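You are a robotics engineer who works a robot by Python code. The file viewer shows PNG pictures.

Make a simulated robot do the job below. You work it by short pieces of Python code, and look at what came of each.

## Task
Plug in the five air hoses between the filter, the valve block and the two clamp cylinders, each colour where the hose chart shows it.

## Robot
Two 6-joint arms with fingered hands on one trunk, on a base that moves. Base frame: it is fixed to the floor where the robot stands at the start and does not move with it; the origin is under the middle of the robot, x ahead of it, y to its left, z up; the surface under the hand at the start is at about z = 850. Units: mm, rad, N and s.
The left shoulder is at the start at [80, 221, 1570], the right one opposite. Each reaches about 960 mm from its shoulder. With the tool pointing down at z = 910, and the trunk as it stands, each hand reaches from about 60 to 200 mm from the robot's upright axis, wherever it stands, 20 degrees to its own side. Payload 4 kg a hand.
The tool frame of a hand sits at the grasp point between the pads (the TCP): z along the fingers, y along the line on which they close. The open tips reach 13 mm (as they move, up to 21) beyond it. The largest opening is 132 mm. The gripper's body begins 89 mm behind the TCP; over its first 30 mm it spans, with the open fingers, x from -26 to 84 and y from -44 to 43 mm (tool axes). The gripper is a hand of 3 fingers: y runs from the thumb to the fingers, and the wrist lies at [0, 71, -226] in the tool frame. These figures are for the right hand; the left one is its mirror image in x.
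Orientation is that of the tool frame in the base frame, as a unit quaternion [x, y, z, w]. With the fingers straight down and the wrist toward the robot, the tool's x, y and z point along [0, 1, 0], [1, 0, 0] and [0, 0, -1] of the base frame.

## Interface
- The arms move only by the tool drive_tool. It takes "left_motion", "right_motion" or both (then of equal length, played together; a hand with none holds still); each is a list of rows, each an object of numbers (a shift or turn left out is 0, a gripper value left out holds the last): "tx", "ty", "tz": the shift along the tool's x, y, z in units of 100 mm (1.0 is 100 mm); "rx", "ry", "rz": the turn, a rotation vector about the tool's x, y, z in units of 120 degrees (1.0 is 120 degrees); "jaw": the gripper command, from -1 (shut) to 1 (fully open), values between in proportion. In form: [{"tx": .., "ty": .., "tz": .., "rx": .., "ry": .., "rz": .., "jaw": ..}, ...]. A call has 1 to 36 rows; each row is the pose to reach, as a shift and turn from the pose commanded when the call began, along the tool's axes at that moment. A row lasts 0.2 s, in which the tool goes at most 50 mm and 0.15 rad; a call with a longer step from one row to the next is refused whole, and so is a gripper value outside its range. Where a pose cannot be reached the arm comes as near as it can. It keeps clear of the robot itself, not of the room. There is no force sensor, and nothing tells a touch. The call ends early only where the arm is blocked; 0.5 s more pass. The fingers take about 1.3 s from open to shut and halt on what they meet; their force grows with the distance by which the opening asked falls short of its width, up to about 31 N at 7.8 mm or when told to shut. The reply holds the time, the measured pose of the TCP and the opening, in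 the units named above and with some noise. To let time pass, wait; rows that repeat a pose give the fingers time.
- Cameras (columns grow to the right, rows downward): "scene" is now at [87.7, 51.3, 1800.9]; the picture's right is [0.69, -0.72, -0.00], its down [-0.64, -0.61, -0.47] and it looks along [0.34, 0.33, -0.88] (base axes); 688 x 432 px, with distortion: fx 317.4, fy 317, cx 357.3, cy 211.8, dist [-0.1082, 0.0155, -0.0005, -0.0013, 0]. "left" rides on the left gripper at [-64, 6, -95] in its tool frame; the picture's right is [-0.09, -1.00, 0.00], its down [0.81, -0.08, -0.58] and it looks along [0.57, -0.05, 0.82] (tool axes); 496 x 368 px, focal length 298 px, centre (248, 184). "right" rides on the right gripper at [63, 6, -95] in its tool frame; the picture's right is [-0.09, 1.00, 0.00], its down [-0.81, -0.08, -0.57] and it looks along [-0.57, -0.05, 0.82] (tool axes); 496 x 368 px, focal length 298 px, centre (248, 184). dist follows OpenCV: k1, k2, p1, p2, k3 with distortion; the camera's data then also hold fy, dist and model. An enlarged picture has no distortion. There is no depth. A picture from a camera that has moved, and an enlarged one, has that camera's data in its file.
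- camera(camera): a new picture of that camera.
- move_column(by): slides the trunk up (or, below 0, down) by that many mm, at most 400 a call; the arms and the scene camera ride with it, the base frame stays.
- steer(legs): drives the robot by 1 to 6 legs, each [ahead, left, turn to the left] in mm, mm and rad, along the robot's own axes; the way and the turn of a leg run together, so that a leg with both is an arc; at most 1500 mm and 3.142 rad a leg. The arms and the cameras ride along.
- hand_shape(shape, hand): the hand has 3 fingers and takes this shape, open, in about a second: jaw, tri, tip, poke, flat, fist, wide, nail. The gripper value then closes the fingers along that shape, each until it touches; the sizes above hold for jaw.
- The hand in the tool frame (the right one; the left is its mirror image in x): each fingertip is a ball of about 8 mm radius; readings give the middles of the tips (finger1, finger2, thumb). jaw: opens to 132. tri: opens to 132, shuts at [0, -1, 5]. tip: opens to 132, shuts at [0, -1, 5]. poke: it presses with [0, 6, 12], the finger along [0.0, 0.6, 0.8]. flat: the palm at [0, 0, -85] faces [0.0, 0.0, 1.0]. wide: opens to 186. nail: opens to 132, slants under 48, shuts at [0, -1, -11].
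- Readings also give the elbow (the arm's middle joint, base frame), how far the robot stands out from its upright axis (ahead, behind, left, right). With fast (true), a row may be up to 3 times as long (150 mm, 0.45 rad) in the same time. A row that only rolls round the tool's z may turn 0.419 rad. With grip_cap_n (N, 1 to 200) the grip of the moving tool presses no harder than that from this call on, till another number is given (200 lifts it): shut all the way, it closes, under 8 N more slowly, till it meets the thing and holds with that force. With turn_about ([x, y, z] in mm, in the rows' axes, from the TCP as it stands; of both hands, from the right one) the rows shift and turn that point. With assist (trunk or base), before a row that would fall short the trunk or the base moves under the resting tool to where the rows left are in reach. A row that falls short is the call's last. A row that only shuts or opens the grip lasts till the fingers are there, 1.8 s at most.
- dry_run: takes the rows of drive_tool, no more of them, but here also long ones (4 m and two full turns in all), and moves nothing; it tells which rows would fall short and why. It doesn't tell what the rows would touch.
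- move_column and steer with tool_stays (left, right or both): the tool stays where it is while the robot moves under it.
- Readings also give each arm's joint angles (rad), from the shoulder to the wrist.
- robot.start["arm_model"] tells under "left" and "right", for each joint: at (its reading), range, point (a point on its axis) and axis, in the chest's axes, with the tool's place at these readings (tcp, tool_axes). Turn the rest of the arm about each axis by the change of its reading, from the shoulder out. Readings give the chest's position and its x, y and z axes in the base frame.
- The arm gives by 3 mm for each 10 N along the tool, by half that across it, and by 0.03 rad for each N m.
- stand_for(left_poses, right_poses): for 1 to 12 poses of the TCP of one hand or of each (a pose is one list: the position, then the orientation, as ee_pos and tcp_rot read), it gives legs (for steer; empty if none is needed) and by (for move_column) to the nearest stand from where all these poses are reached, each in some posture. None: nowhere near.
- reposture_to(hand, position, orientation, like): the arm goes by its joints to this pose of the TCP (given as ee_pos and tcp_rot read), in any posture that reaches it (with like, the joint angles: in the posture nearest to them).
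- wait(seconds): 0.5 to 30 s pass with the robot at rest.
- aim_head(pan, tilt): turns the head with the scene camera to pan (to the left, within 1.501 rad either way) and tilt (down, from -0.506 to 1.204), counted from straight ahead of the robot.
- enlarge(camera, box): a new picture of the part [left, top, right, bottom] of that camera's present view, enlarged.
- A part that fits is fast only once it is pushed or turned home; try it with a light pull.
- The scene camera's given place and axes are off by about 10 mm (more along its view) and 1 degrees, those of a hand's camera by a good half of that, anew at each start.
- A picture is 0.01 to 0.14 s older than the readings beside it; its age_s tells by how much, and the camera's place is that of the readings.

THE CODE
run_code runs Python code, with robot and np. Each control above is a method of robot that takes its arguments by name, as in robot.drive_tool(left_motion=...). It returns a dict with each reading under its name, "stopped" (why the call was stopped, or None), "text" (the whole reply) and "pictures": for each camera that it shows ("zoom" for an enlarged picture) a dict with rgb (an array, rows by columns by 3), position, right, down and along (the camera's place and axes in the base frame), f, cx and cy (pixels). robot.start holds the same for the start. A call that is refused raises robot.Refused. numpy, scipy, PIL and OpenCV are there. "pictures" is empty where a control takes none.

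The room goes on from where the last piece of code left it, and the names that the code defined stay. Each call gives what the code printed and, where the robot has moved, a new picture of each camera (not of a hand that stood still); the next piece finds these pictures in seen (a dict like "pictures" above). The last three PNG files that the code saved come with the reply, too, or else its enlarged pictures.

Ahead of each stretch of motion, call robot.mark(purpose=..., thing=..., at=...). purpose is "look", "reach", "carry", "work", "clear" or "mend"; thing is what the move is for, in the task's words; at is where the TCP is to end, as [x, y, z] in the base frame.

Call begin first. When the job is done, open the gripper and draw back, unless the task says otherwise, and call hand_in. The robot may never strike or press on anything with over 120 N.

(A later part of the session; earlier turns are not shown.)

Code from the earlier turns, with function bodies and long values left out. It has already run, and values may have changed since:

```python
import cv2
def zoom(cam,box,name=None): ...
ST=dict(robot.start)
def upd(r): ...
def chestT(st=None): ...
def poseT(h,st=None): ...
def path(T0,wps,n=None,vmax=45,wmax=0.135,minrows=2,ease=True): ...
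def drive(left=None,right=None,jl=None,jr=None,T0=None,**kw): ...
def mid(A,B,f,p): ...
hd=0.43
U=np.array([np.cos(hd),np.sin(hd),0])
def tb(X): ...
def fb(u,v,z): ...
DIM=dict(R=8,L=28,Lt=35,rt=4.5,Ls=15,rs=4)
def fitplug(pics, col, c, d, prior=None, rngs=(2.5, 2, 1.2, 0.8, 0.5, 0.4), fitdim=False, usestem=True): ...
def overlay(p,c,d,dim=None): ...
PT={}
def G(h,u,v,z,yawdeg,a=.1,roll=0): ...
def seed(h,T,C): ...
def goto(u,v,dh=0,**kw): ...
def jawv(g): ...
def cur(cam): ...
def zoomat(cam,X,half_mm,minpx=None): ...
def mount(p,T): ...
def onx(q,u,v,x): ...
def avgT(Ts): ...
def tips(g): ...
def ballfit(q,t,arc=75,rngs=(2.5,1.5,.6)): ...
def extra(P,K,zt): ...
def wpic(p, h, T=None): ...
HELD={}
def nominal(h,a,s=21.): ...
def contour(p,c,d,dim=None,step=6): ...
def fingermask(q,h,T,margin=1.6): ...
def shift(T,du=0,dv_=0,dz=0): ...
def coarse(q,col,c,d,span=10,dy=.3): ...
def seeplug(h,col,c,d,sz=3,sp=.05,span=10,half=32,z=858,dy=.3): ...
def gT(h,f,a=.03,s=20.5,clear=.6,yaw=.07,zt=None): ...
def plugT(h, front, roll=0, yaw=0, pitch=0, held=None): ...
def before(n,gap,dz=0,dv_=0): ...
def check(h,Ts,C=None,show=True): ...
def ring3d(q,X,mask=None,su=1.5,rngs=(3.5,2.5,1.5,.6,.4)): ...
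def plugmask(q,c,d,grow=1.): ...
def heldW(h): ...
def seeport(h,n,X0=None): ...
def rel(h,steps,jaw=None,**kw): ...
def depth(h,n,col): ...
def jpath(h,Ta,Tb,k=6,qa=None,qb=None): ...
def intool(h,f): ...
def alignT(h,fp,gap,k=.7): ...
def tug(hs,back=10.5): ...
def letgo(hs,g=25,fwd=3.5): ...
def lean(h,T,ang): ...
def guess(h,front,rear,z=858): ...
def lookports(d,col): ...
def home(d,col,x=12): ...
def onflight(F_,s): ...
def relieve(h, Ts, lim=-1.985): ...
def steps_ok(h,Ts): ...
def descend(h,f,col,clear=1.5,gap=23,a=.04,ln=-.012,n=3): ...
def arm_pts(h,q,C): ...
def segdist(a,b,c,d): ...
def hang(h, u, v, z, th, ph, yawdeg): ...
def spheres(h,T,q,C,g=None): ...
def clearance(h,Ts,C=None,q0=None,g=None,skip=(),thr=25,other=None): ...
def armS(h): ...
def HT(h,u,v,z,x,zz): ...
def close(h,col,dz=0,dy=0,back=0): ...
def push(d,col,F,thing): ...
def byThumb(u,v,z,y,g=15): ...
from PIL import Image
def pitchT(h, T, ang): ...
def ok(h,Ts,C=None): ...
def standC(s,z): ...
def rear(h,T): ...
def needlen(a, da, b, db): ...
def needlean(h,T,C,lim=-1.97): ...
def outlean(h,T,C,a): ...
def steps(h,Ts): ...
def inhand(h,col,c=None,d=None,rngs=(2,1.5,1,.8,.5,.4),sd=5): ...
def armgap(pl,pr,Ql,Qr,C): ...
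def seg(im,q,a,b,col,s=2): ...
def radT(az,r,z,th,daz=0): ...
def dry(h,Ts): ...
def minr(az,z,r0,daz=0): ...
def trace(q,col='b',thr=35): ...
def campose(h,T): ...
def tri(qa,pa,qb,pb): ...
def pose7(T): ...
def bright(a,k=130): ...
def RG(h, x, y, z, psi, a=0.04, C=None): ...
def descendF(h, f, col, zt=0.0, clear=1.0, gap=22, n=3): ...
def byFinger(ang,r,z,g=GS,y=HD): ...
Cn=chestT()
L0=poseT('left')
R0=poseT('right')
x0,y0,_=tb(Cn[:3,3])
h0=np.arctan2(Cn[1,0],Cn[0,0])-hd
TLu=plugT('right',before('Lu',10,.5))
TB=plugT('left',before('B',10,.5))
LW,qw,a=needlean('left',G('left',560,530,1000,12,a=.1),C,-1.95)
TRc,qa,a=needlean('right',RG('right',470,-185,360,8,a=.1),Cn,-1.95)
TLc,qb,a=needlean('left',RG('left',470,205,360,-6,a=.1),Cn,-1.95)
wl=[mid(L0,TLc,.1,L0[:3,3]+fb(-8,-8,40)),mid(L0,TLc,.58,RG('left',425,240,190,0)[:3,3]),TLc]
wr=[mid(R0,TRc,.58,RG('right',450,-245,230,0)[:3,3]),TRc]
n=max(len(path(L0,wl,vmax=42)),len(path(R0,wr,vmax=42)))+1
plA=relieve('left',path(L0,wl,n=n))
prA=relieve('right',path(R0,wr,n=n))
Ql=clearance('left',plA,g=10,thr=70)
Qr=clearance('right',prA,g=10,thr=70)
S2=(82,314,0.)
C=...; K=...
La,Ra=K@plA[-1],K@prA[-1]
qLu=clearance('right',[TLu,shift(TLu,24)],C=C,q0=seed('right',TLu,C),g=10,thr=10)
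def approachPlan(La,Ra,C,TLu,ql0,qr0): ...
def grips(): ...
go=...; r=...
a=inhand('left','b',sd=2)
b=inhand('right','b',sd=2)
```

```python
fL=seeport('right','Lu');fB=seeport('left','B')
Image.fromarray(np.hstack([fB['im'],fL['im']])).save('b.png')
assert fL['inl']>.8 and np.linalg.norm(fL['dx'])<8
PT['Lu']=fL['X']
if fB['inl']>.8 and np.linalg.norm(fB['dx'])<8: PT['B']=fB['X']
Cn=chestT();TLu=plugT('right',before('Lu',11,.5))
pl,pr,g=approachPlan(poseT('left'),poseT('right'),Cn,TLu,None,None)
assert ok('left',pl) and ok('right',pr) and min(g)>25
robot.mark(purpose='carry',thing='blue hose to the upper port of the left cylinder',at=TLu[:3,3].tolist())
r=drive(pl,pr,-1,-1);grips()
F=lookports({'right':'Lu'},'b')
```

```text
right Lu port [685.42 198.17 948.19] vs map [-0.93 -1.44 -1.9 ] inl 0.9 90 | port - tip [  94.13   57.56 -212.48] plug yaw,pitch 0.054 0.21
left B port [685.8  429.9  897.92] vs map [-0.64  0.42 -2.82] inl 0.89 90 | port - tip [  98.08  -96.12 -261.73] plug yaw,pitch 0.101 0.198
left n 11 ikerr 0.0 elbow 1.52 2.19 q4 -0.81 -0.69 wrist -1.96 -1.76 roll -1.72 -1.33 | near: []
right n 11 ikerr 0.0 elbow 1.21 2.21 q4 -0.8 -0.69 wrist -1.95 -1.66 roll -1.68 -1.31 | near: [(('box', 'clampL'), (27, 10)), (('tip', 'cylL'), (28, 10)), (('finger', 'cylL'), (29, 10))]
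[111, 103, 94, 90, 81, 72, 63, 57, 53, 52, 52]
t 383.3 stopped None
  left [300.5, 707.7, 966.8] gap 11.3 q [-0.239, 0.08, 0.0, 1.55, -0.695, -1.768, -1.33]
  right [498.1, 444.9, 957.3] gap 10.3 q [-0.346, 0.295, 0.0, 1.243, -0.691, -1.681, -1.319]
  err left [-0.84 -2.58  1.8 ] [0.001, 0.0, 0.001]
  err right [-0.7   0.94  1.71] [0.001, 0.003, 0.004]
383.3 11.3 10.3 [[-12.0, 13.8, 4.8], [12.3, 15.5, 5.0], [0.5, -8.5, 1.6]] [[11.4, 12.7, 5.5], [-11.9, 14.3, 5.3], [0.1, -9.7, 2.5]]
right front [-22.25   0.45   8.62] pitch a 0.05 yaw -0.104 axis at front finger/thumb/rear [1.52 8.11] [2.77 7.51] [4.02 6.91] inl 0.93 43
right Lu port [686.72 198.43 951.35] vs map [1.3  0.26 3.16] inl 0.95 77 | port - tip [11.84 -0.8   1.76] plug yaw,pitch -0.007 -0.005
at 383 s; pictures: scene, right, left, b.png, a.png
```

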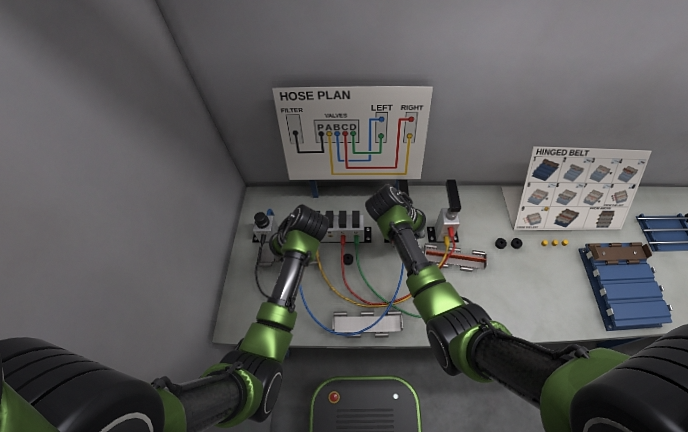

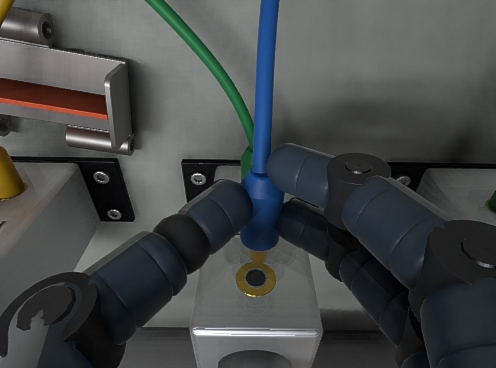

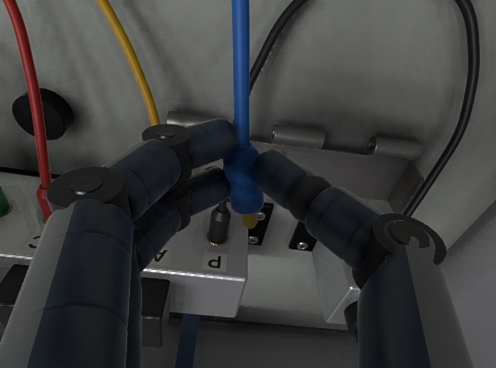

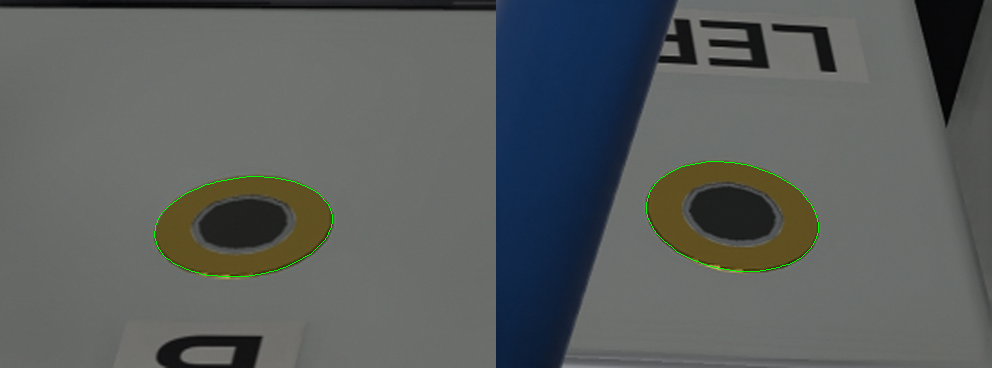

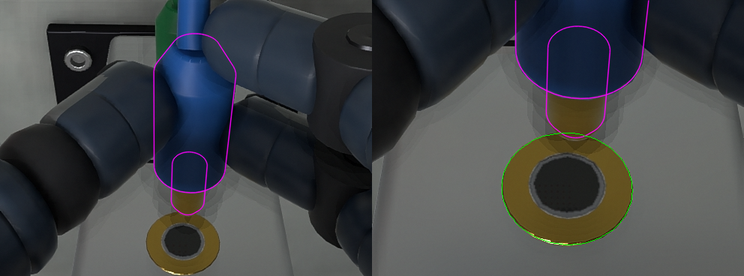

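```python
PT['Lu']=F['right']['X'].copy()
T=alignT('right',F['right'],3)
robot.mark(purpose='work',thing='blue hose into the upper port of the left cylinder',at=shift(T,17)[:3,3].tolist())
r=drive(right=path(poseT('right'),[T],n=2))
F=lookports({'right':'Lu'},'b');c,d=heldW('right');o=tb(F['right']['X']-(c+d*DIM['Ls']))
if abs(o[1])<1.3 and abs(o[2])<1.4 and F['right']['inl']>.8:
    push({'right':'Lu'},'b',F,'blue hose into the upper port of the left cylinder')
grips()
```

```text
t 385.0 stopped None
  left [300.9, 707.6, 967.1] gap 11.3 q [-0.239, 0.08, 0.0, 1.55, -0.695, -1.766, -1.33]
  right [507.6, 446.8, 959.1] gap 10.4 q [-0.333, 0.312, 0.0, 1.223, -0.688, -1.662, -1.328]
  err right [ 1.04 -0.84  0.18] [-0.006, -0.001, -0.001]
right front [-22.83   0.3    9.14] pitch a 0.026 yaw -0.105 axis at front finger/thumb/rear [1.44 8.85] [2.71 8.54] [3.98 8.22] inl 0.83 42
right Lu port [687.48 198.08 951.42] vs map [ 0.75 -0.35  0.06] inl 0.88 68 | port - tip [2.55 0.91 0.04] plug yaw,pitch -0.003 0.022
t 386.6 stopped None
  left [300.8, 707.7, 967.0] gap 11.3 q [-0.239, 0.082, 0.0, 1.548, -0.695, -1.766, -1.33]
  right [516.5, 452.0, 957.8] gap 10.0 q [-0.326, 0.349, 0.0, 1.168, -0.688, -1.646, -1.326]
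  err right [-2.13 -0.85 -1.34] [0.001, 0.004, -0.004]
right Lu gap 6.38 port-front [ 6.2  -0.02  0.17] slip [-0.46  0.14  0.14] inl 0.94 0.93 46
[[[13.1, 12.1, 5.6], [-11.9, 14.3, 5.3], [1.0, -9.0, 2.0]]]
386.6 11.3 10.0 [[-12.0, 13.8, 4.8], [12.3, 15.5, 5.0], [0.5, -8.5, 1.6]] [[13.1, 12.1, 5.6], [-11.9, 14.3, 5.3], [1.0, -9.0, 2.0]]
at 387 s; pictures: scene, right, a.png
```

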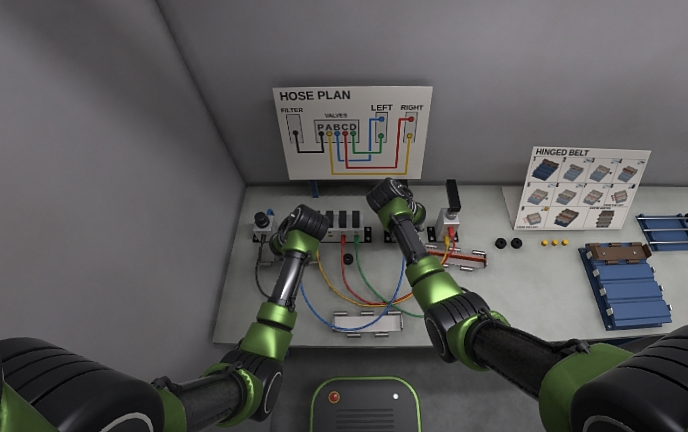

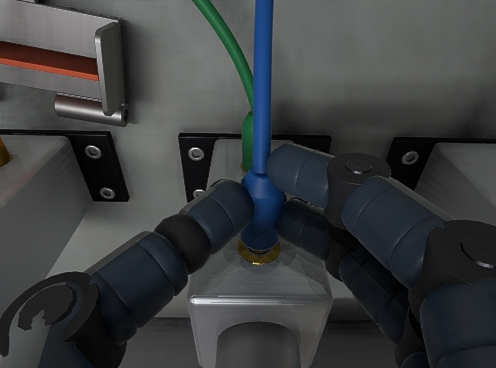

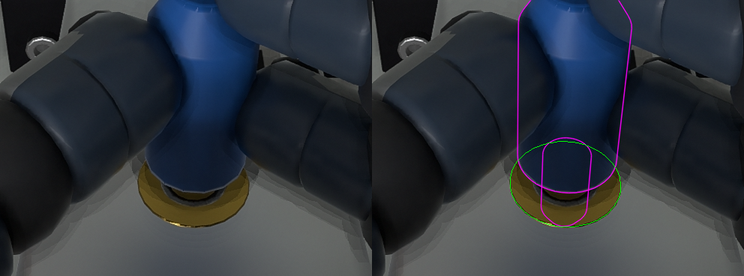

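```python
home({'right':'Lu'},'b',11.5)
Image.open('a.png').save('b.png')
if ST['right_finger_gap']>6: mv=tug(['right'])
grips()
```

```text
t 388.1 stopped None
  left [299.9, 708.9, 967.9] gap 11.3 q [-0.237, 0.084, 0.0, 1.545, -0.693, -1.765, -1.33]
  right [523.0, 456.7, 958.1] gap 9.5 q [-0.321, 0.382, 0.0, 1.115, -0.686, -1.632, -1.319]
  err right [-3.95 -0.09  0.3 ] [0.0, 0.006, -0.0]
right Lu gap 1.39 port-front [0.8  0.08 0.59] slip [-2.89 -0.5   0.16] inl 0.88 1.0 23
[[[12.5, 13.4, 5.4], [-12.4, 14.4, 4.9], [0.3, -11.0, 2.6]]] [  80.96  316.13 1580.6 ]
t 389.3 stopped None
  left [300.0, 709.2, 967.5] gap 11.3 q [-0.239, 0.079, 0.0, 1.552, -0.695, -1.766, -1.33]
  right [520.5, 456.3, 959.2] gap 8.8 q [-0.326, 0.356, 0.0, 1.162, -0.688, -1.639, -1.319]
  err right [7.04 3.98 1.1 ] [-0.002, -0.015, 0.004]
tool moved {'right': -2.4} chest 3.6
389.3 11.3 8.8 [[-12.0, 13.8, 4.8], [12.3, 15.5, 5.0], [0.5, -8.5, 1.6]] [[12.7, 10.6, 4.9], [-11.5, 12.9, 5.1], [0.3, -11.0, 2.6]]
at 389 s; pictures: scene, right, b.png, a.png
```

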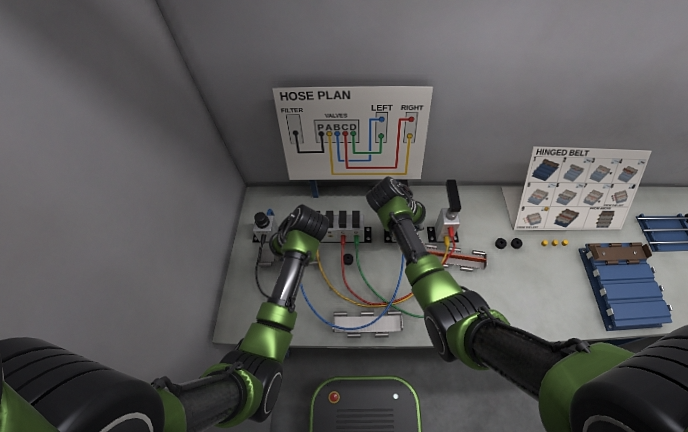

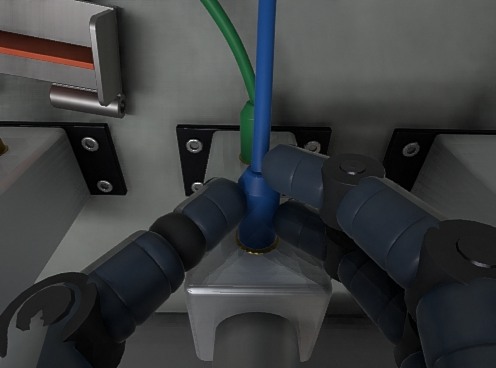

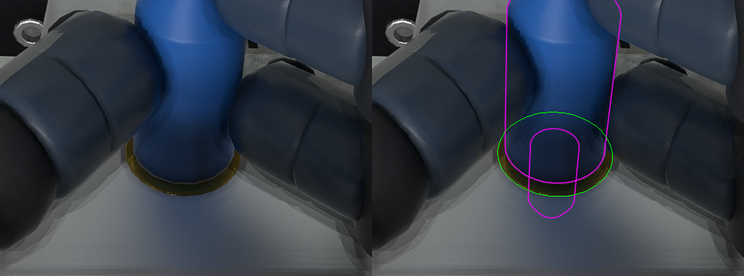

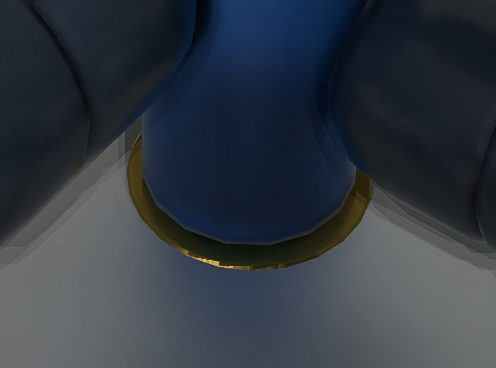

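```python
a=depth('right','Lu','b');b=inhand('right','b',sd=2);c=inhand('left','b',sd=2)
Image.fromarray(np.vstack([a,np.hstack([c,b])])).save('a.png')
z=zoom('scene',[280,250,450,357]);Image.fromarray(bright(z['rgb'],190)).resize((1376,864),Image.LANCZOS).save('b.png')
```

```text
right Lu gap 1.23 port-front [ 1.39  0.15 -0.13] slip [-0.91 -0.88 -0.08] inl 1.0 1.0 26
right front [-23.03  -0.62  10.09] pitch a -0.006 yaw -0.107 axis at front finger/thumb/rear [ 0.56 10.16] [ 1.84 10.23] [ 3.12 10.3 ] inl 0.96 26
left front [22.15 -0.1   6.88] pitch a 0.026 yaw -0.19 axis at front finger/thumb/rear [1.85 6.62] [4.15 6.31] [6.45 6.01] inl 0.88 51
at 389 s; pictures: a.png, b.png
```

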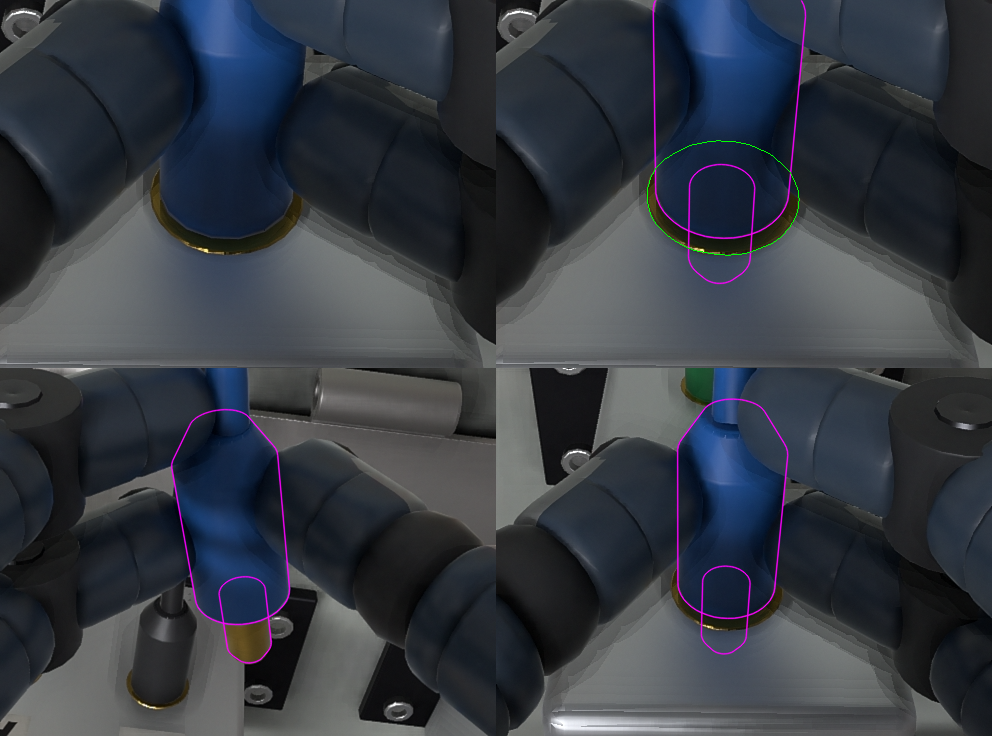

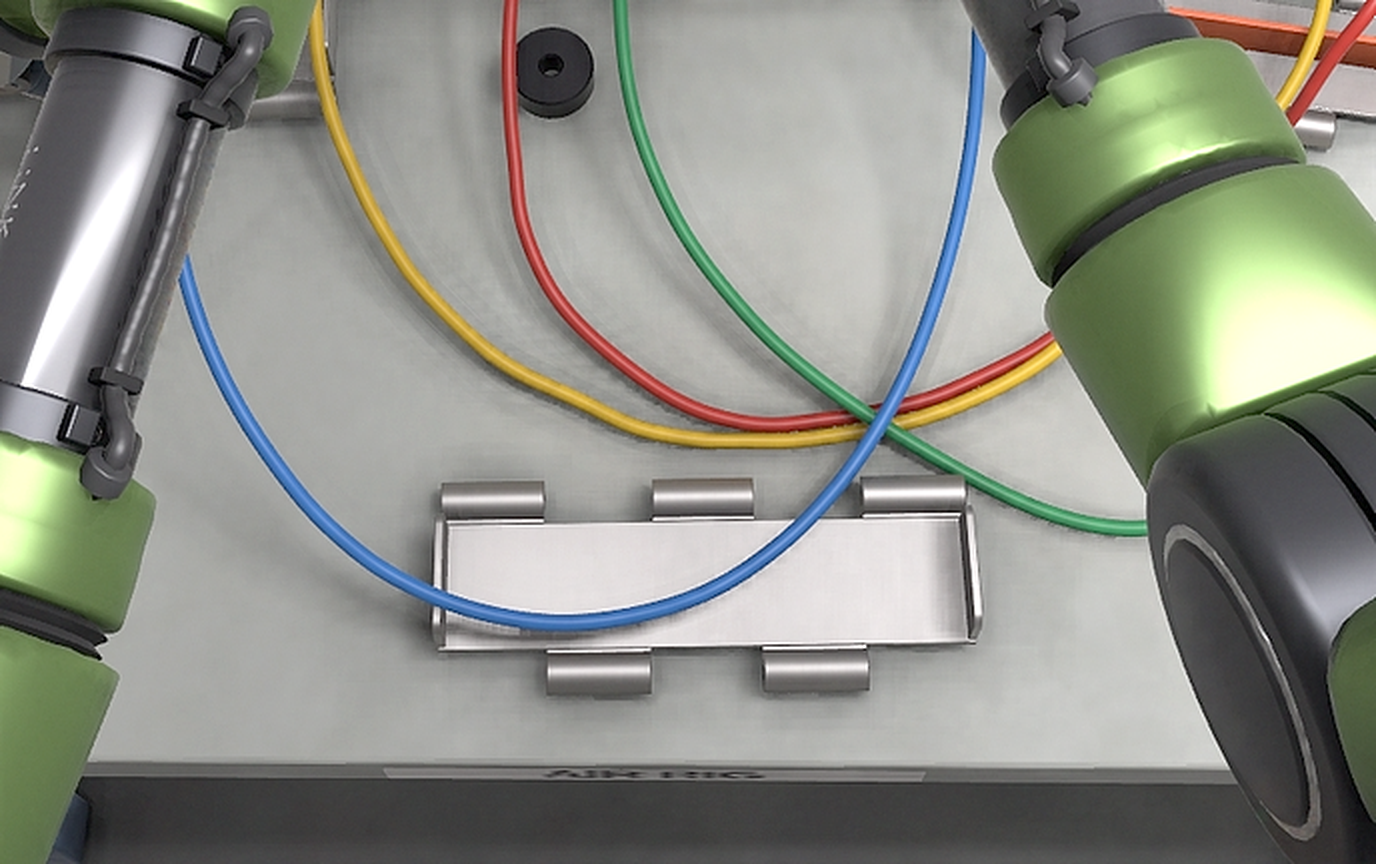

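```python
cw,dw=heldW('right');print(np.round(tb(cw),1),np.round(tb(PT['Lu']),1))
Xf=PT['Lu']-1.3*U
HN=(np.array([-22.,-.9,4.8]),np.array([-.9945,-.105,0.]))
T=plugT('right',Xf,held=HN);R0=poseT('right');print(np.round(tb(T[:3,3]-R0[:3,3]),1))
A=shift(R0,3.5);pr=[A,A,mid(A,T,.6,A[:3,3]*.4+T[:3,3]*.6),T]
clearance('right',pr,g=22,thr=12)
robot.mark(purpose='work',thing='blue hose into the upper port of the left cylinder',at=shift(T,1.3)[:3,3].tolist())
r=drive(right=pr,jr=[None,jawv(22),jawv(22),jawv(22)])
HELD['right']=HN;Image.fromarray(inhand('right','b',sd=3)).save('a.png')
```

```text
[686.8 199.6 950.3] [686.7 198.4 951.4]
[ 0.1 -0.8 -3. ]
right n 4 ikerr 0.0 elbow 1.06 1.11 q4 -0.69 -0.68 wrist -1.64 -1.63 roll -1.33 -1.31 | near: [(('tip', 'cylL'), (0, 0)), (('finger', 'cylL'), (5, 1)), (('palm', 'clampL'), (10, 3))]
t 391.2 stopped None
  left [300.5, 710.2, 967.1] gap 11.3 q [-0.237, 0.08, 0.0, 1.552, -0.695, -1.766, -1.332]
  right [518.3, 452.1, 956.0] gap 22.2 q [-0.321, 0.391, 0.0, 1.098, -0.681, -1.655, -1.339]
  err right [-2.63 -3.55 -0.15] [0.001, 0.002, 0.003]
right front [-25.48   0.76   4.52] pitch a -0.034 yaw -0.097 axis at front finger/thumb/rear [2.06 4.98] [3.23 5.39] [4.4 5.8] inl 0.98 84
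at 391 s; pictures: scene, right, a.png
```

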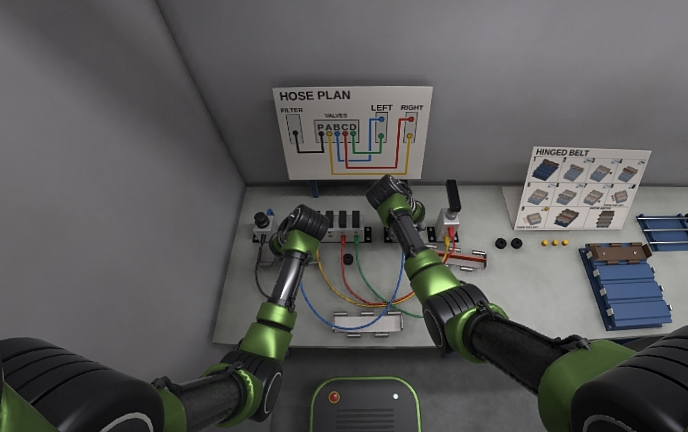

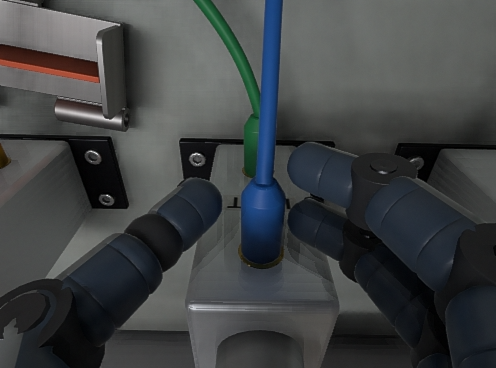

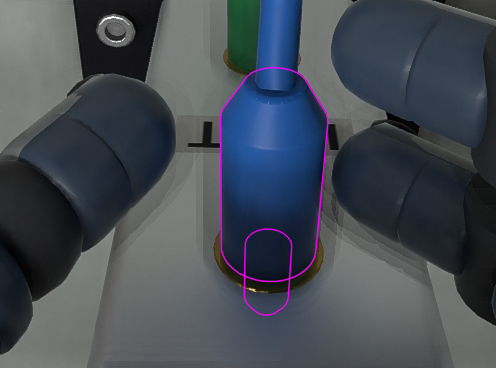

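```python
T=poseT('right');T=shift(T,3.3,1.3,0)
r=drive(right=[T]*4,jr=[None,None,-1,-1]);print(ST['right_fingertips'])
HELD['right']=(HELD['right'][0]+np.array([3.3,-1.3,0]),HELD['right'][1]);b=inhand('right','b',sd=2)
home({'right':'Lu'},'b',7.0)
```

```text
t 393.2 stopped None
  left [300.3, 709.8, 967.2] gap 11.3 q [-0.237, 0.08, 0.0, 1.55, -0.695, -1.766, -1.332]
  right [520.8, 454.2, 954.5] gap 7.8 q [-0.319, 0.403, 0.0, 1.075, -0.679, -1.648, -1.335]
  err right [ 0.04 -0.46 -1.5 ] [-0.002, 0.001, -0.0]
[[13.0, 11.9, 4.9], [-12.6, 14.1, 4.9], [0.0, -10.4, 2.8]]
right front [-20.26   0.43   2.96] pitch a 0.247 yaw -0.078 axis at front finger/thumb/rear [1.1  0.88] [ 2.07 -2.15] [ 3.04 -5.17] inl 0.56 34
t 394.4 stopped None
  left [299.6, 708.3, 966.5] gap 11.3 q [-0.237, 0.082, 0.0, 1.546, -0.695, -1.765, -1.33]
  right [520.8, 453.2, 954.0] gap 7.7 q [-0.318, 0.421, 0.0, 1.044, -0.677, -1.642, -1.335]
  err right [-6.36 -3.92 -0.5 ] [0.005, 0.005, -0.002]
right Lu gap 2.74 port-front [ 3.41 -0.15 -0.67] slip [-0.33  0.17  0.38] inl 0.71 0.95 41
[[[13.0, 11.9, 4.9], [-12.6, 14.1, 4.9], [0.0, -10.4, 2.8]]] [  81.83  316.83 1580.6 ]
at 394 s; pictures: scene, right, a.png
```

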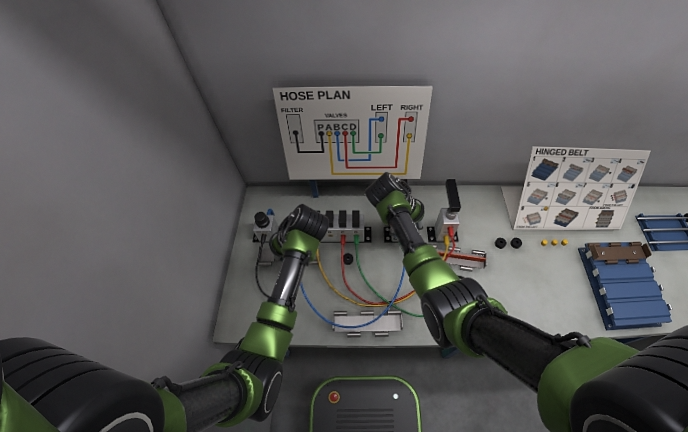

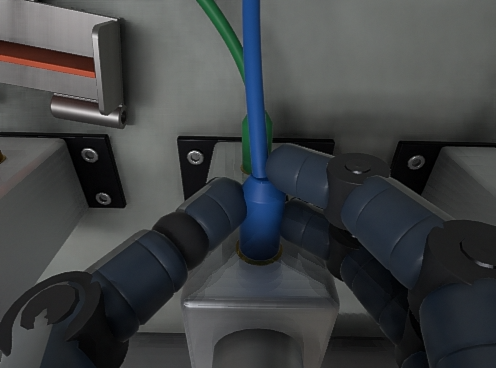

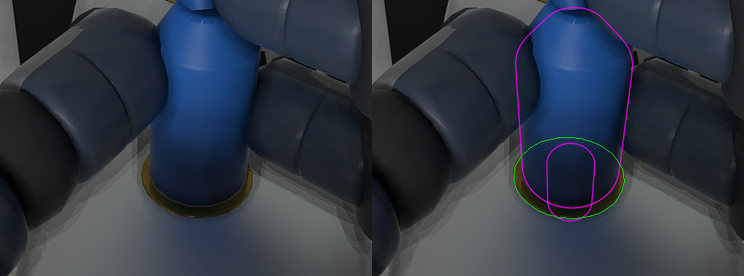

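```python
T=poseT('right');c0=T[:3,:3].T@(PT['Lu']-1.3*U-T[:3,3]);d0=T[:3,:3].T@U;print(c0,d0)
def gapof(h,n,col,X=None,masks=True):
    # fit ring and plug together, the plug on the port's axis, only its depth free
    cur(h);X=PT[n] if X is None else X;p=zoomat(h,X-U*5,17);q=wpic(p,h)
    fm=fingermask(q,h,poseT(h)) if masks else np.zeros(q['rgb'].shape[:2],np.uint8)
    g=ring3d(q,X,plugmask(q,X-U*.5,U,.5)|fm,su=1,rngs=(3,2,1.2,.6,.4))
    q['mask']=fm;Xr=g['X']
    f=fitplug([q],col,Xr-U*.5,U,lambda c_,d_:list(tb(c_-Xr)/np.array([5,.4,.02]))+list((d_-U)/.01),rngs=(2,1.5,1,.8,.5,.4),usestem=False)
    im=overlay(q,f['c'],f['d']);cv2.polylines(im,[np.round(g['uv']).astype(np.int32)],True,(0,255,0),1)
    print(h,n,'gap',np.round(tb(Xr-f['c']),2),'ring vs map',np.round(g['dx'],1),'inl',round(f['inl'],2),f['n'],round(g['inl'],2),g['n'])
    return np.hstack([bright(p['rgb'],150),im])
a=gapof('right','Lu','b');b=gapof('left','P','k')
Image.fromarray(np.vstack([a,b])).save('a.png')
```

```text
[-23.38   1.18   2.43] [-0.99 -0.1  -0.01]
right Lu gap [ 1.14 -0.2  -0.  ] ring vs map [-0.1 -1.2 -2.1] inl 0.76 25 0.95 21
left P gap [-1.44 -0.28 -0.  ] ring vs map [-0.2 -0.1 -1.1] inl 0.51 63 1.0 26
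at 394 s; pictures: a.png
```

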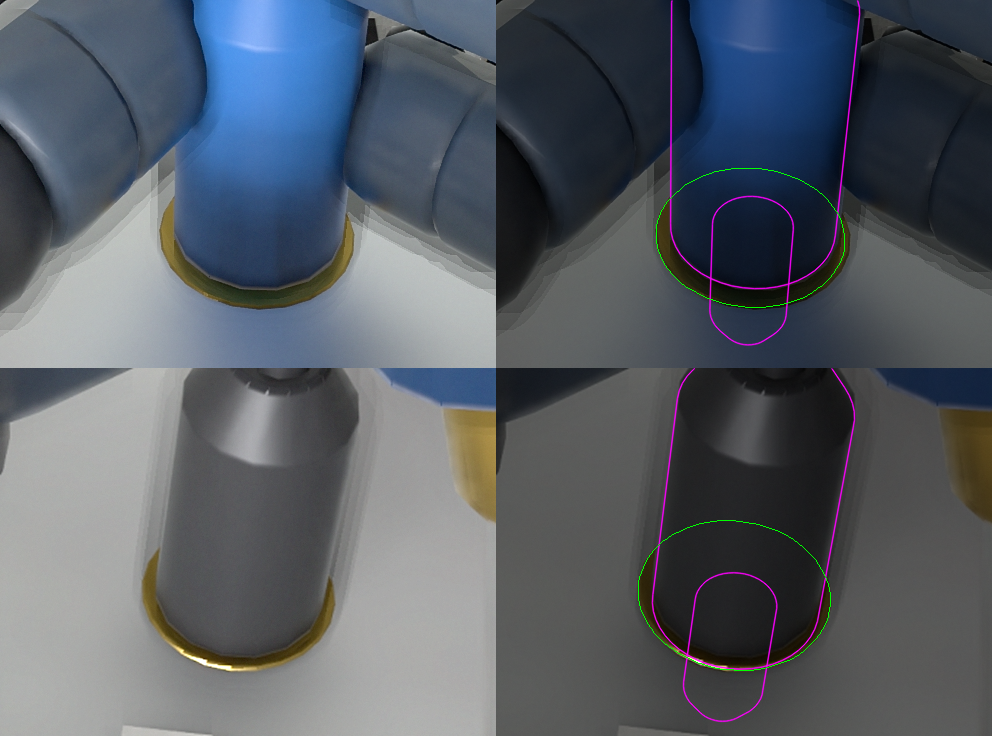

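```python
R0=poseT('right');c_before=tb(ST['chest position'])
r=drive(right=[shift(R0,x) for x in(2,3.5,5)]);print(ST['right_fingertips'],tb(ST['chest position'])-c_before)
Image.fromarray(gapof('right','Lu','b')).save('a.png')
```

```text
t 395.4 stopped None
  left [298.5, 707.4, 967.0] gap 11.3 q [-0.237, 0.084, 0.0, 1.543, -0.693, -1.765, -1.33]
  right [521.3, 453.3, 953.6] gap 7.8 q [-0.316, 0.436, 0.0, 1.016, -0.675, -1.637, -1.335]
  err right [-4.04 -1.98 -0.4 ] [-0.002, 0.008, -0.002]
[[11.9, 12.7, 4.7], [-12.6, 14.1, 4.9], [0.0, -10.4, 2.8]] [-3.09 -1.22  0.4 ]
right Lu gap [ 1.11 -0.17 -0.  ] ring vs map [-0.1 -1.1 -2.2] inl 0.76 25 0.95 20
at 395 s; pictures: scene, a.png
```

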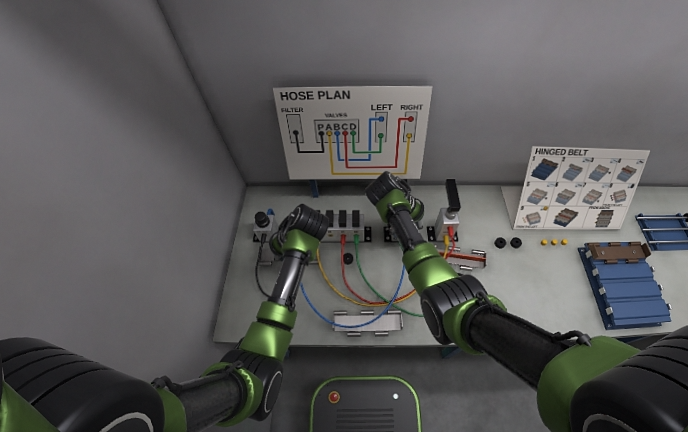

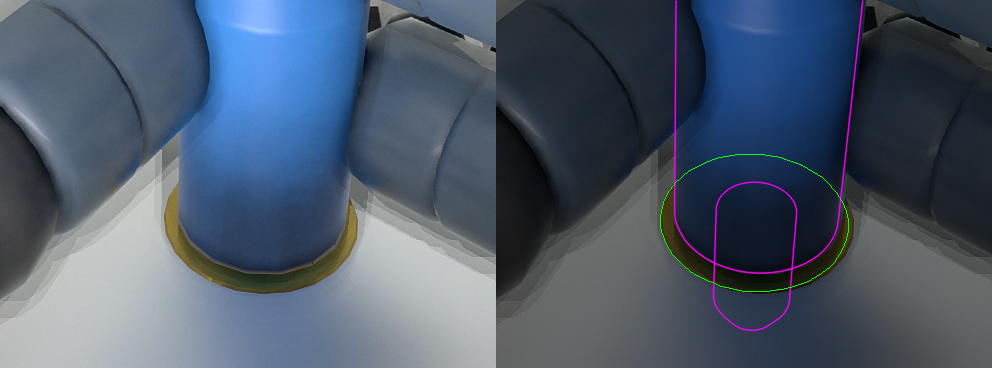

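```python
R0=poseT('right');c_before=tb(ST['chest position'])
r=drive(right=[shift(R0,-x) for x in(6,12,16,19)]);print(ST['right_fingertips'],tb(ST['chest position'])-c_before,'tool moved',tb(poseT('right')[:3,3]-R0[:3,3]))
Image.fromarray(gapof('right','Lu','b')).save('a.png')
```

```text
t 396.6 stopped None
  left [302.4, 708.5, 965.3] gap 11.3 q [-0.237, 0.077, 0.0, 1.555, -0.695, -1.768, -1.332]
  right [520.8, 454.7, 954.4] gap 7.8 q [-0.323, 0.386, 0.0, 1.11, -0.681, -1.655, -1.335]
  err right [16.77  9.32  0.8 ] [0.0, -0.023, 0.002]
[[11.5, 12.8, 5.2], [-12.6, 14.1, 4.9], [-0.1, -10.0, 2.2]] [ 9.   -0.06 -1.2 ] tool moved [0.13 1.48 0.8 ]
right Lu gap [ 0.75 -0.34 -0.  ] ring vs map [-0.3 -0.1 -1.3] inl 1.0 22 1.0 24
at 397 s; pictures: scene, left, a.png
```

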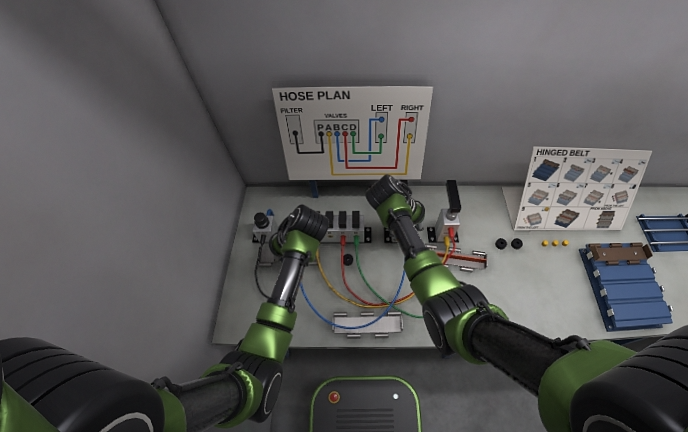

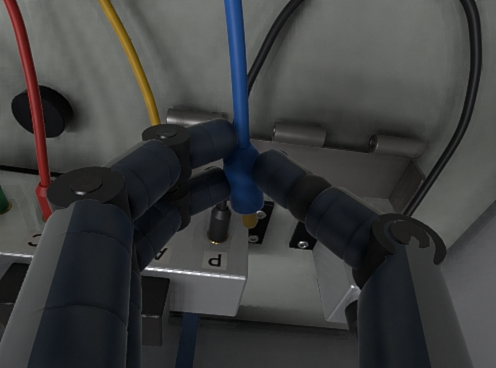

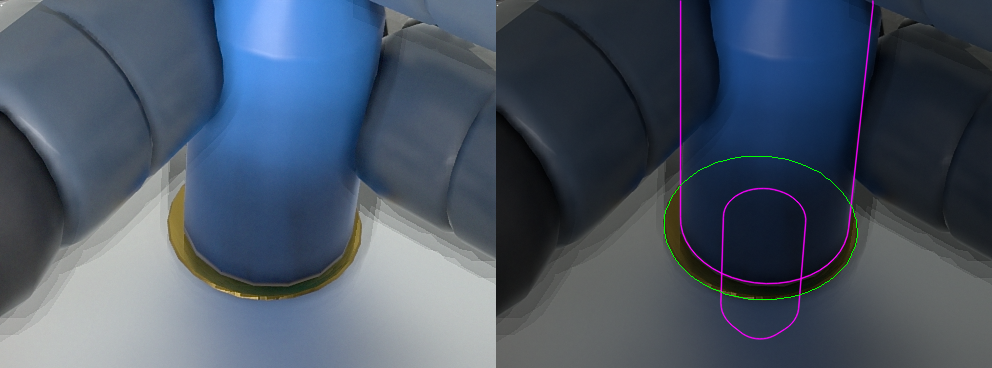

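```python
robot.mark(purpose='clear',thing='blue hose',at=fb(540,20,1060).tolist())
R0=poseT('right')
r=drive(right=[shift(R0,4),shift(R0,6),shift(R0,6)],jr=[None,None,jawv(25)])
a=gapof('right','Lu','b');b=inhand('left','b',sd=2)
Image.fromarray(np.hstack([a,b])).save('a.png')
Cn=chestT();R0=poseT('right');L0=poseT('left')
PT['B']=PT['B']+fb(.5,-.3,2.5)
TB=plugT('left',before('B',11,.5))
RW,qw,a_=needlean('right',G('right',540,10,1070,-5,a=.1),Cn);print(a_)
wr=[shift(R0,-8,0,26),mid(R0,RW,.5,fb(595,130,1030)),RW]
wl=[mid(L0,TB,.6,fb(600,450,950)),TB]
pr=relieve('right',path(R0,wr,n=7));pl=relieve('left',path(L0,wl,n=6))
pl=[L0]*3+pl;pr=pr+[pr[-1]]*2
Qr=clearance('right',pr,g=25);Ql=clearance('left',pl,g=10,thr=30);g=armgap(pl,pr,Ql,Qr,Cn);print(g,steps('left',pl),steps('right',pr),tb(PT['B']))
```

```text
t 397.8 stopped None
  left [299.7, 708.3, 966.1] gap 11.3 q [-0.237, 0.08, 0.0, 1.552, -0.695, -1.766, -1.332]
  right [519.7, 455.2, 954.4] gap 28.0 q [-0.321, 0.4, 0.0, 1.08, -0.679, -1.649, -1.335]
  err right [-6.55 -2.    0.  ] [0.0, 0.006, -0.0]
right Lu gap [ 1.13 -0.25 -0.  ] ring vs map [-0.3  0.6 -0.6] inl 0.96 69 1.0 24
left front [21.97 -0.1   6.73] pitch a 0.025 yaw -0.191 axis at front finger/thumb/rear [1.83 6.49] [4.14 6.19] [6.46 5.9 ] inl 0.87 52
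0.0
right n 9 ikerr 0.0 elbow 1.18 1.97 q4 -0.74 -0.69 wrist -1.86 -1.72 roll -1.71 -1.38 | near: [(('tip', 'cylL'), (13, 0)), (('finger', 'cylL'), (20, 0)), (('tip', 'rodL'), (22, 0))]
left n 9 ikerr 0.0 elbow 0.98 1.54 q4 -0.7 -0.69 wrist -1.76 -1.49 roll -1.33 -1.29 | near: [(('tip', 'trayL'), (14, 8)), (('tip', 'valves'), (29, 8)), (('finger', 'trayL'), (30, 8)), (('finger', 'valves'), (30, 8))]
[62, 75, 107, 134, 154, 173, 191, 198, 202] (np.float64(30.7), 0.074) (np.float64(48.4), 0.053) [686.3  429.6  900.42]
at 398 s; pictures: scene, right, a.png
```

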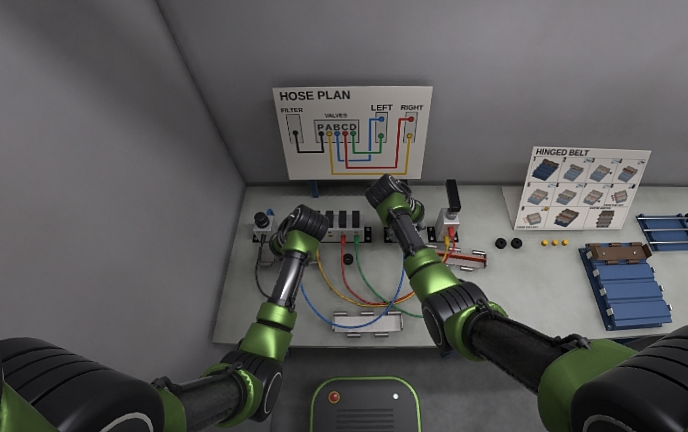

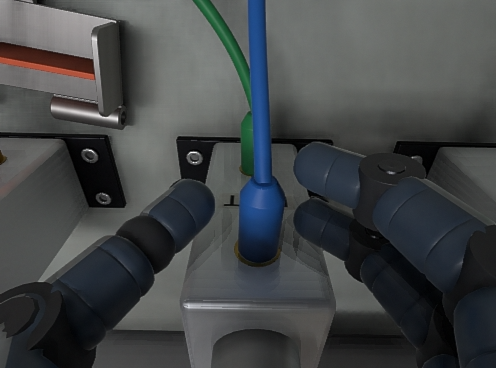

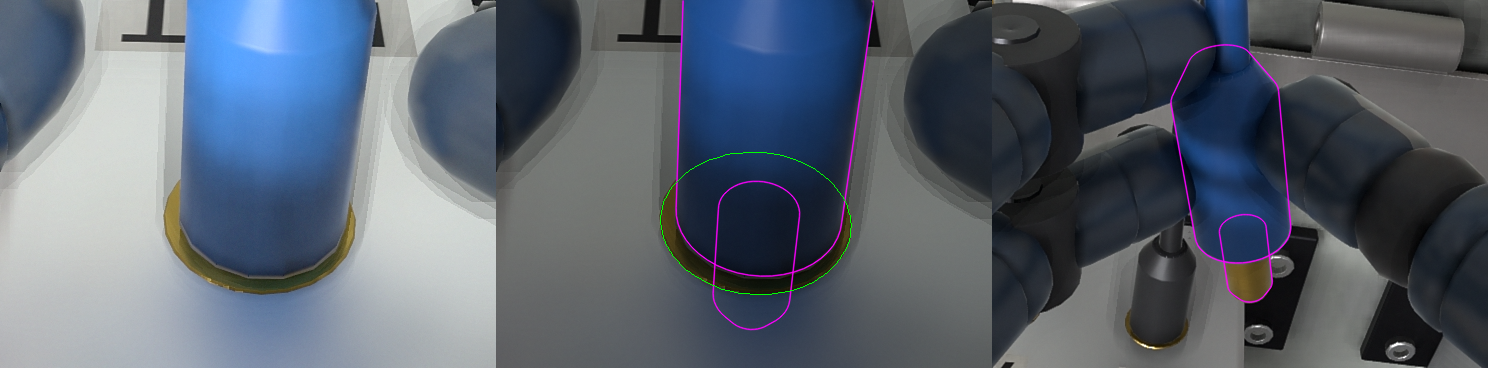

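```python
pl=pl[1:];pr=pr[:-1]
Qr=clearance('right',pr,g=25);Ql=clearance('left',pl,g=10,thr=30);g=armgap(pl,pr,Ql,Qr,Cn);print(g)
assert ok('left',pl) and ok('right',pr) and min(g)>25
robot.mark(purpose='carry',thing='blue hose to port B',at=TB[:3,3].tolist())
r=drive(pl,pr,-1,jawv(28));print(ST['left_fingertips'])
F=lookports({'left':'B'},'b')
```

```text
right n 8 ikerr 0.0 elbow 1.18 1.97 q4 -0.74 -0.69 wrist -1.86 -1.72 roll -1.71 -1.38 | near: [(('tip', 'cylL'), (13, 0)), (('finger', 'cylL'), (20, 0)), (('tip', 'rodL'), (22, 0))]
left n 8 ikerr 0.0 elbow 0.98 1.54 q4 -0.7 -0.69 wrist -1.76 -1.49 roll -1.33 -1.29 | near: [(('tip', 'trayL'), (14, 7)), (('tip', 'valves'), (29, 7)), (('finger', 'trayL'), (30, 7)), (('finger', 'valves'), (30, 7))]
[62, 75, 92, 109, 139, 177, 198, 202]
t 400.5 stopped None
  left [401.7, 659.9, 907.2] gap 11.3 q [-0.377, 0.363, 0.0, 0.99, -0.7, -1.496, -1.288]
  right [487.6, 233.7, 1071.3] gap 28.9 q [0.051, -0.03, 0.0, 1.983, -0.731, -1.817, -1.719]
  err left [ 1.33 -0.81  0.07] [0.003, -0.003, 0.001]
  err right [ 0.93 -0.5   1.3 ] [0.003, 0.001, -0.002]
[[-12.0, 13.8, 4.8], [12.3, 15.5, 5.0], [0.5, -8.5, 1.6]]
left front [22.19  0.08  7.19] pitch a 0.042 yaw -0.184 axis at front finger/thumb/rear [1.97 6.76] [4.2  6.25] [6.44 5.75] inl 0.92 50
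left B port [686.41 429.36 901.18] vs map [ 0.1  -0.23  0.76] inl 0.87 78 | port - tip [10.06  1.37  0.98] plug yaw,pitch -0.007 -0.019
at 401 s; pictures: scene, right, left, a.png
```

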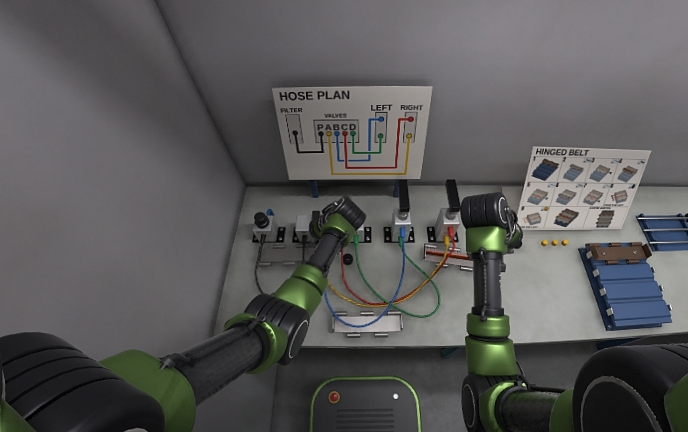

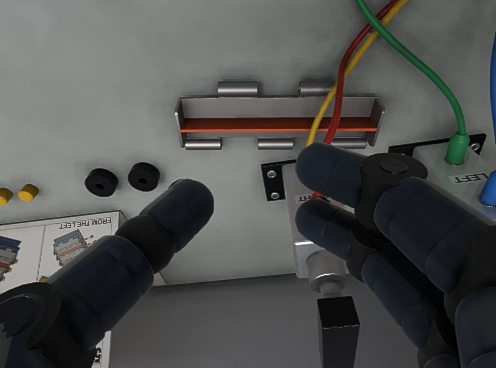

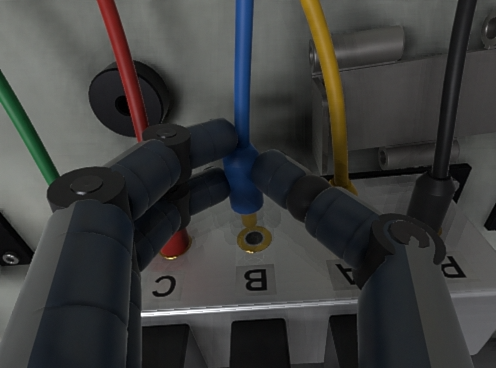

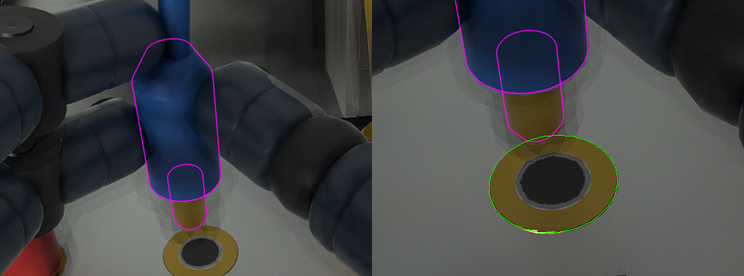

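```python
PT['B']=F['left']['X'].copy()
T=shift(alignT('left',F['left'],3),0,-.35,-.1)
robot.mark(purpose='work',thing='blue hose into port B',at=shift(T,17)[:3,3].tolist())
r=drive(left=path(poseT('left'),[T],n=2))
F=lookports({'left':'B'},'b');c,d=heldW('left');o=tb(F['left']['X']-(c+d*DIM['Ls']))
if abs(o[1])<1.3 and abs(o[2])<1.4 and F['left']['inl']>.8:
    F['left']['X']=c+d*DIM['Ls']+fb(o[0],o[1]*.8,o[2]*.8)
    push({'left':'B'},'b',F,'blue hose into port B')
```

```text
t 401.3 stopped None
  left [406.5, 664.8, 906.7] gap 11.2 q [-0.367, 0.377, 0.0, 0.972, -0.696, -1.482, -1.279]
  right [487.2, 234.5, 1072.5] gap 28.9 q [0.049, -0.028, 0.0, 1.983, -0.731, -1.819, -1.717]
  err left [-1.19  1.24 -0.88] [-0.006, 0.001, -0.001]
left front [22.6   0.05  7.49] pitch a 0.012 yaw -0.188 axis at front finger/thumb/rear [2.07 7.36] [4.35 7.21] [6.64 7.06] inl 0.81 52
left B port [686.03 429.2  900.44] vs map [-0.37 -0.16 -0.75] inl 0.86 71 | port - tip [ 2.77 -1.41  0.21] plug yaw,pitch 0.003 0.02
at 401 s; pictures: scene, left, a.png
```

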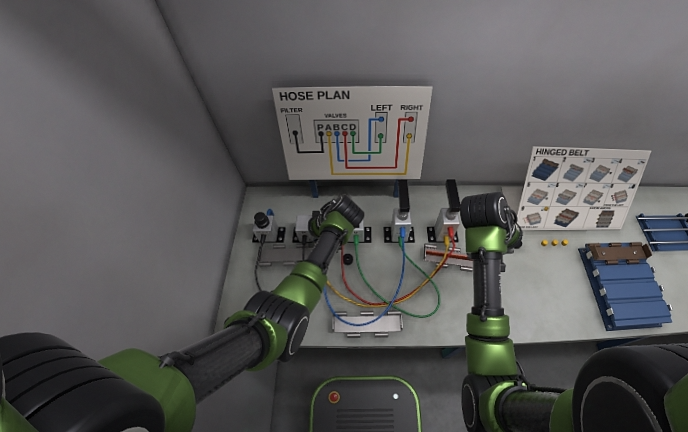

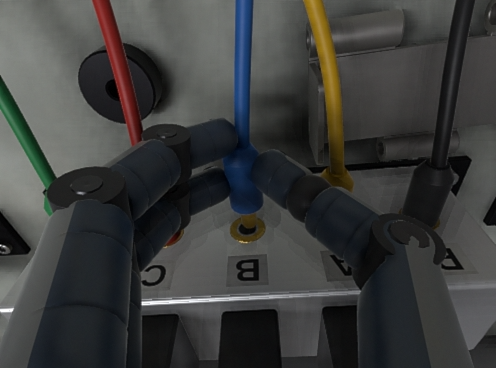

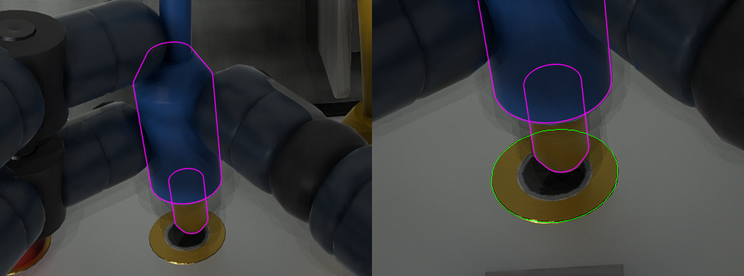

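```python
c,d=heldW('left');F['left']['X']=c+d*DIM['Ls']+fb(o[0],o[1]*.9,o[2])
push({'left':'B'},'b',F,'blue hose into port B')
```

```text
t 402.9 stopped None
  left [417.2, 668.3, 906.2] gap 11.1 q [-0.36, 0.419, 0.0, 0.904, -0.698, -1.459, -1.272]
  right [487.1, 234.4, 1072.5] gap 28.9 q [0.049, -0.028, 0.0, 1.981, -0.731, -1.817, -1.717]
  err left [-1.44 -0.67 -0.71] [-0.002, -0.004, 0.004]
left B gap 7.0 port-front [ 6.81 -0.28  0.25] slip [-0.36 -0.78  0.74] inl 0.96 0.94 47
[[[-12.0, 14.1, 5.9], [12.3, 15.5, 5.0], [-0.3, -8.7, 1.1]]]
at 403 s; pictures: scene, left, a.png
```

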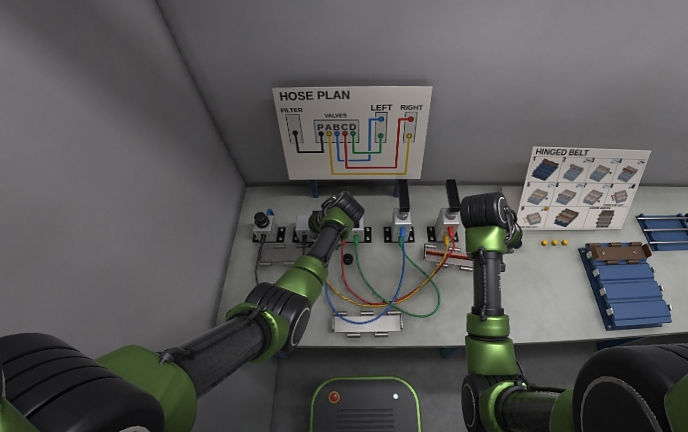

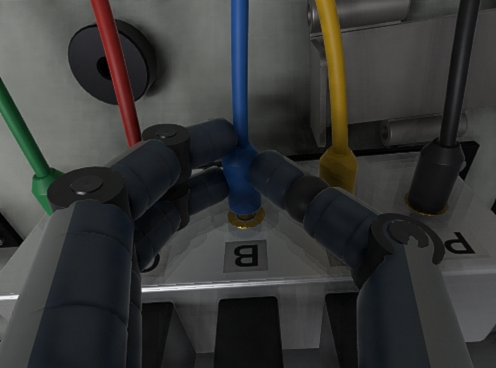

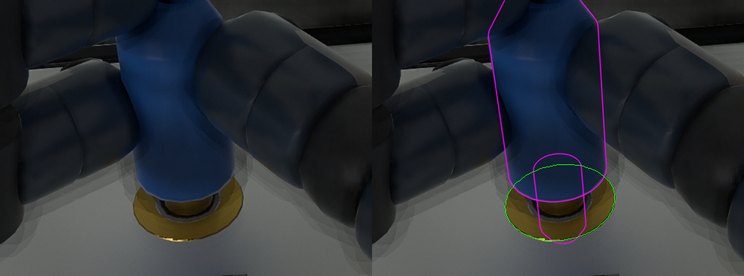

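```python
home({'left':'B'},'b',12.5)
Image.fromarray(gapof('left','B','b')).save('b.png')
```

```text
t 404.2 stopped None
  left [424.3, 671.5, 905.9] gap 11.3 q [-0.354, 0.464, 0.0, 0.829, -0.702, -1.44, -1.265]
  right [487.4, 235.1, 1071.3] gap 28.9 q [0.049, -0.024, 0.0, 1.977, -0.731, -1.817, -1.717]
  err left [-4.26 -2.01 -0.3 ] [0.005, -0.009, 0.0]
left B gap 0.67 port-front [-0.43  0.03  1.3 ] slip [-0.64 -0.65  0.82] inl 0.91 1.0 38
[[[-11.3, 14.9, 6.2], [12.3, 15.5, 5.0], [-0.3, -8.7, 1.1]]] [  80.47  314.59 1580.8 ]
left B gap [ 0.92 -0.11 -0.  ] ring vs map [ 0.5 -0.8 -0.3] inl 0.95 22 1.0 32
at 404 s; pictures: scene, left, a.png, b.png
```

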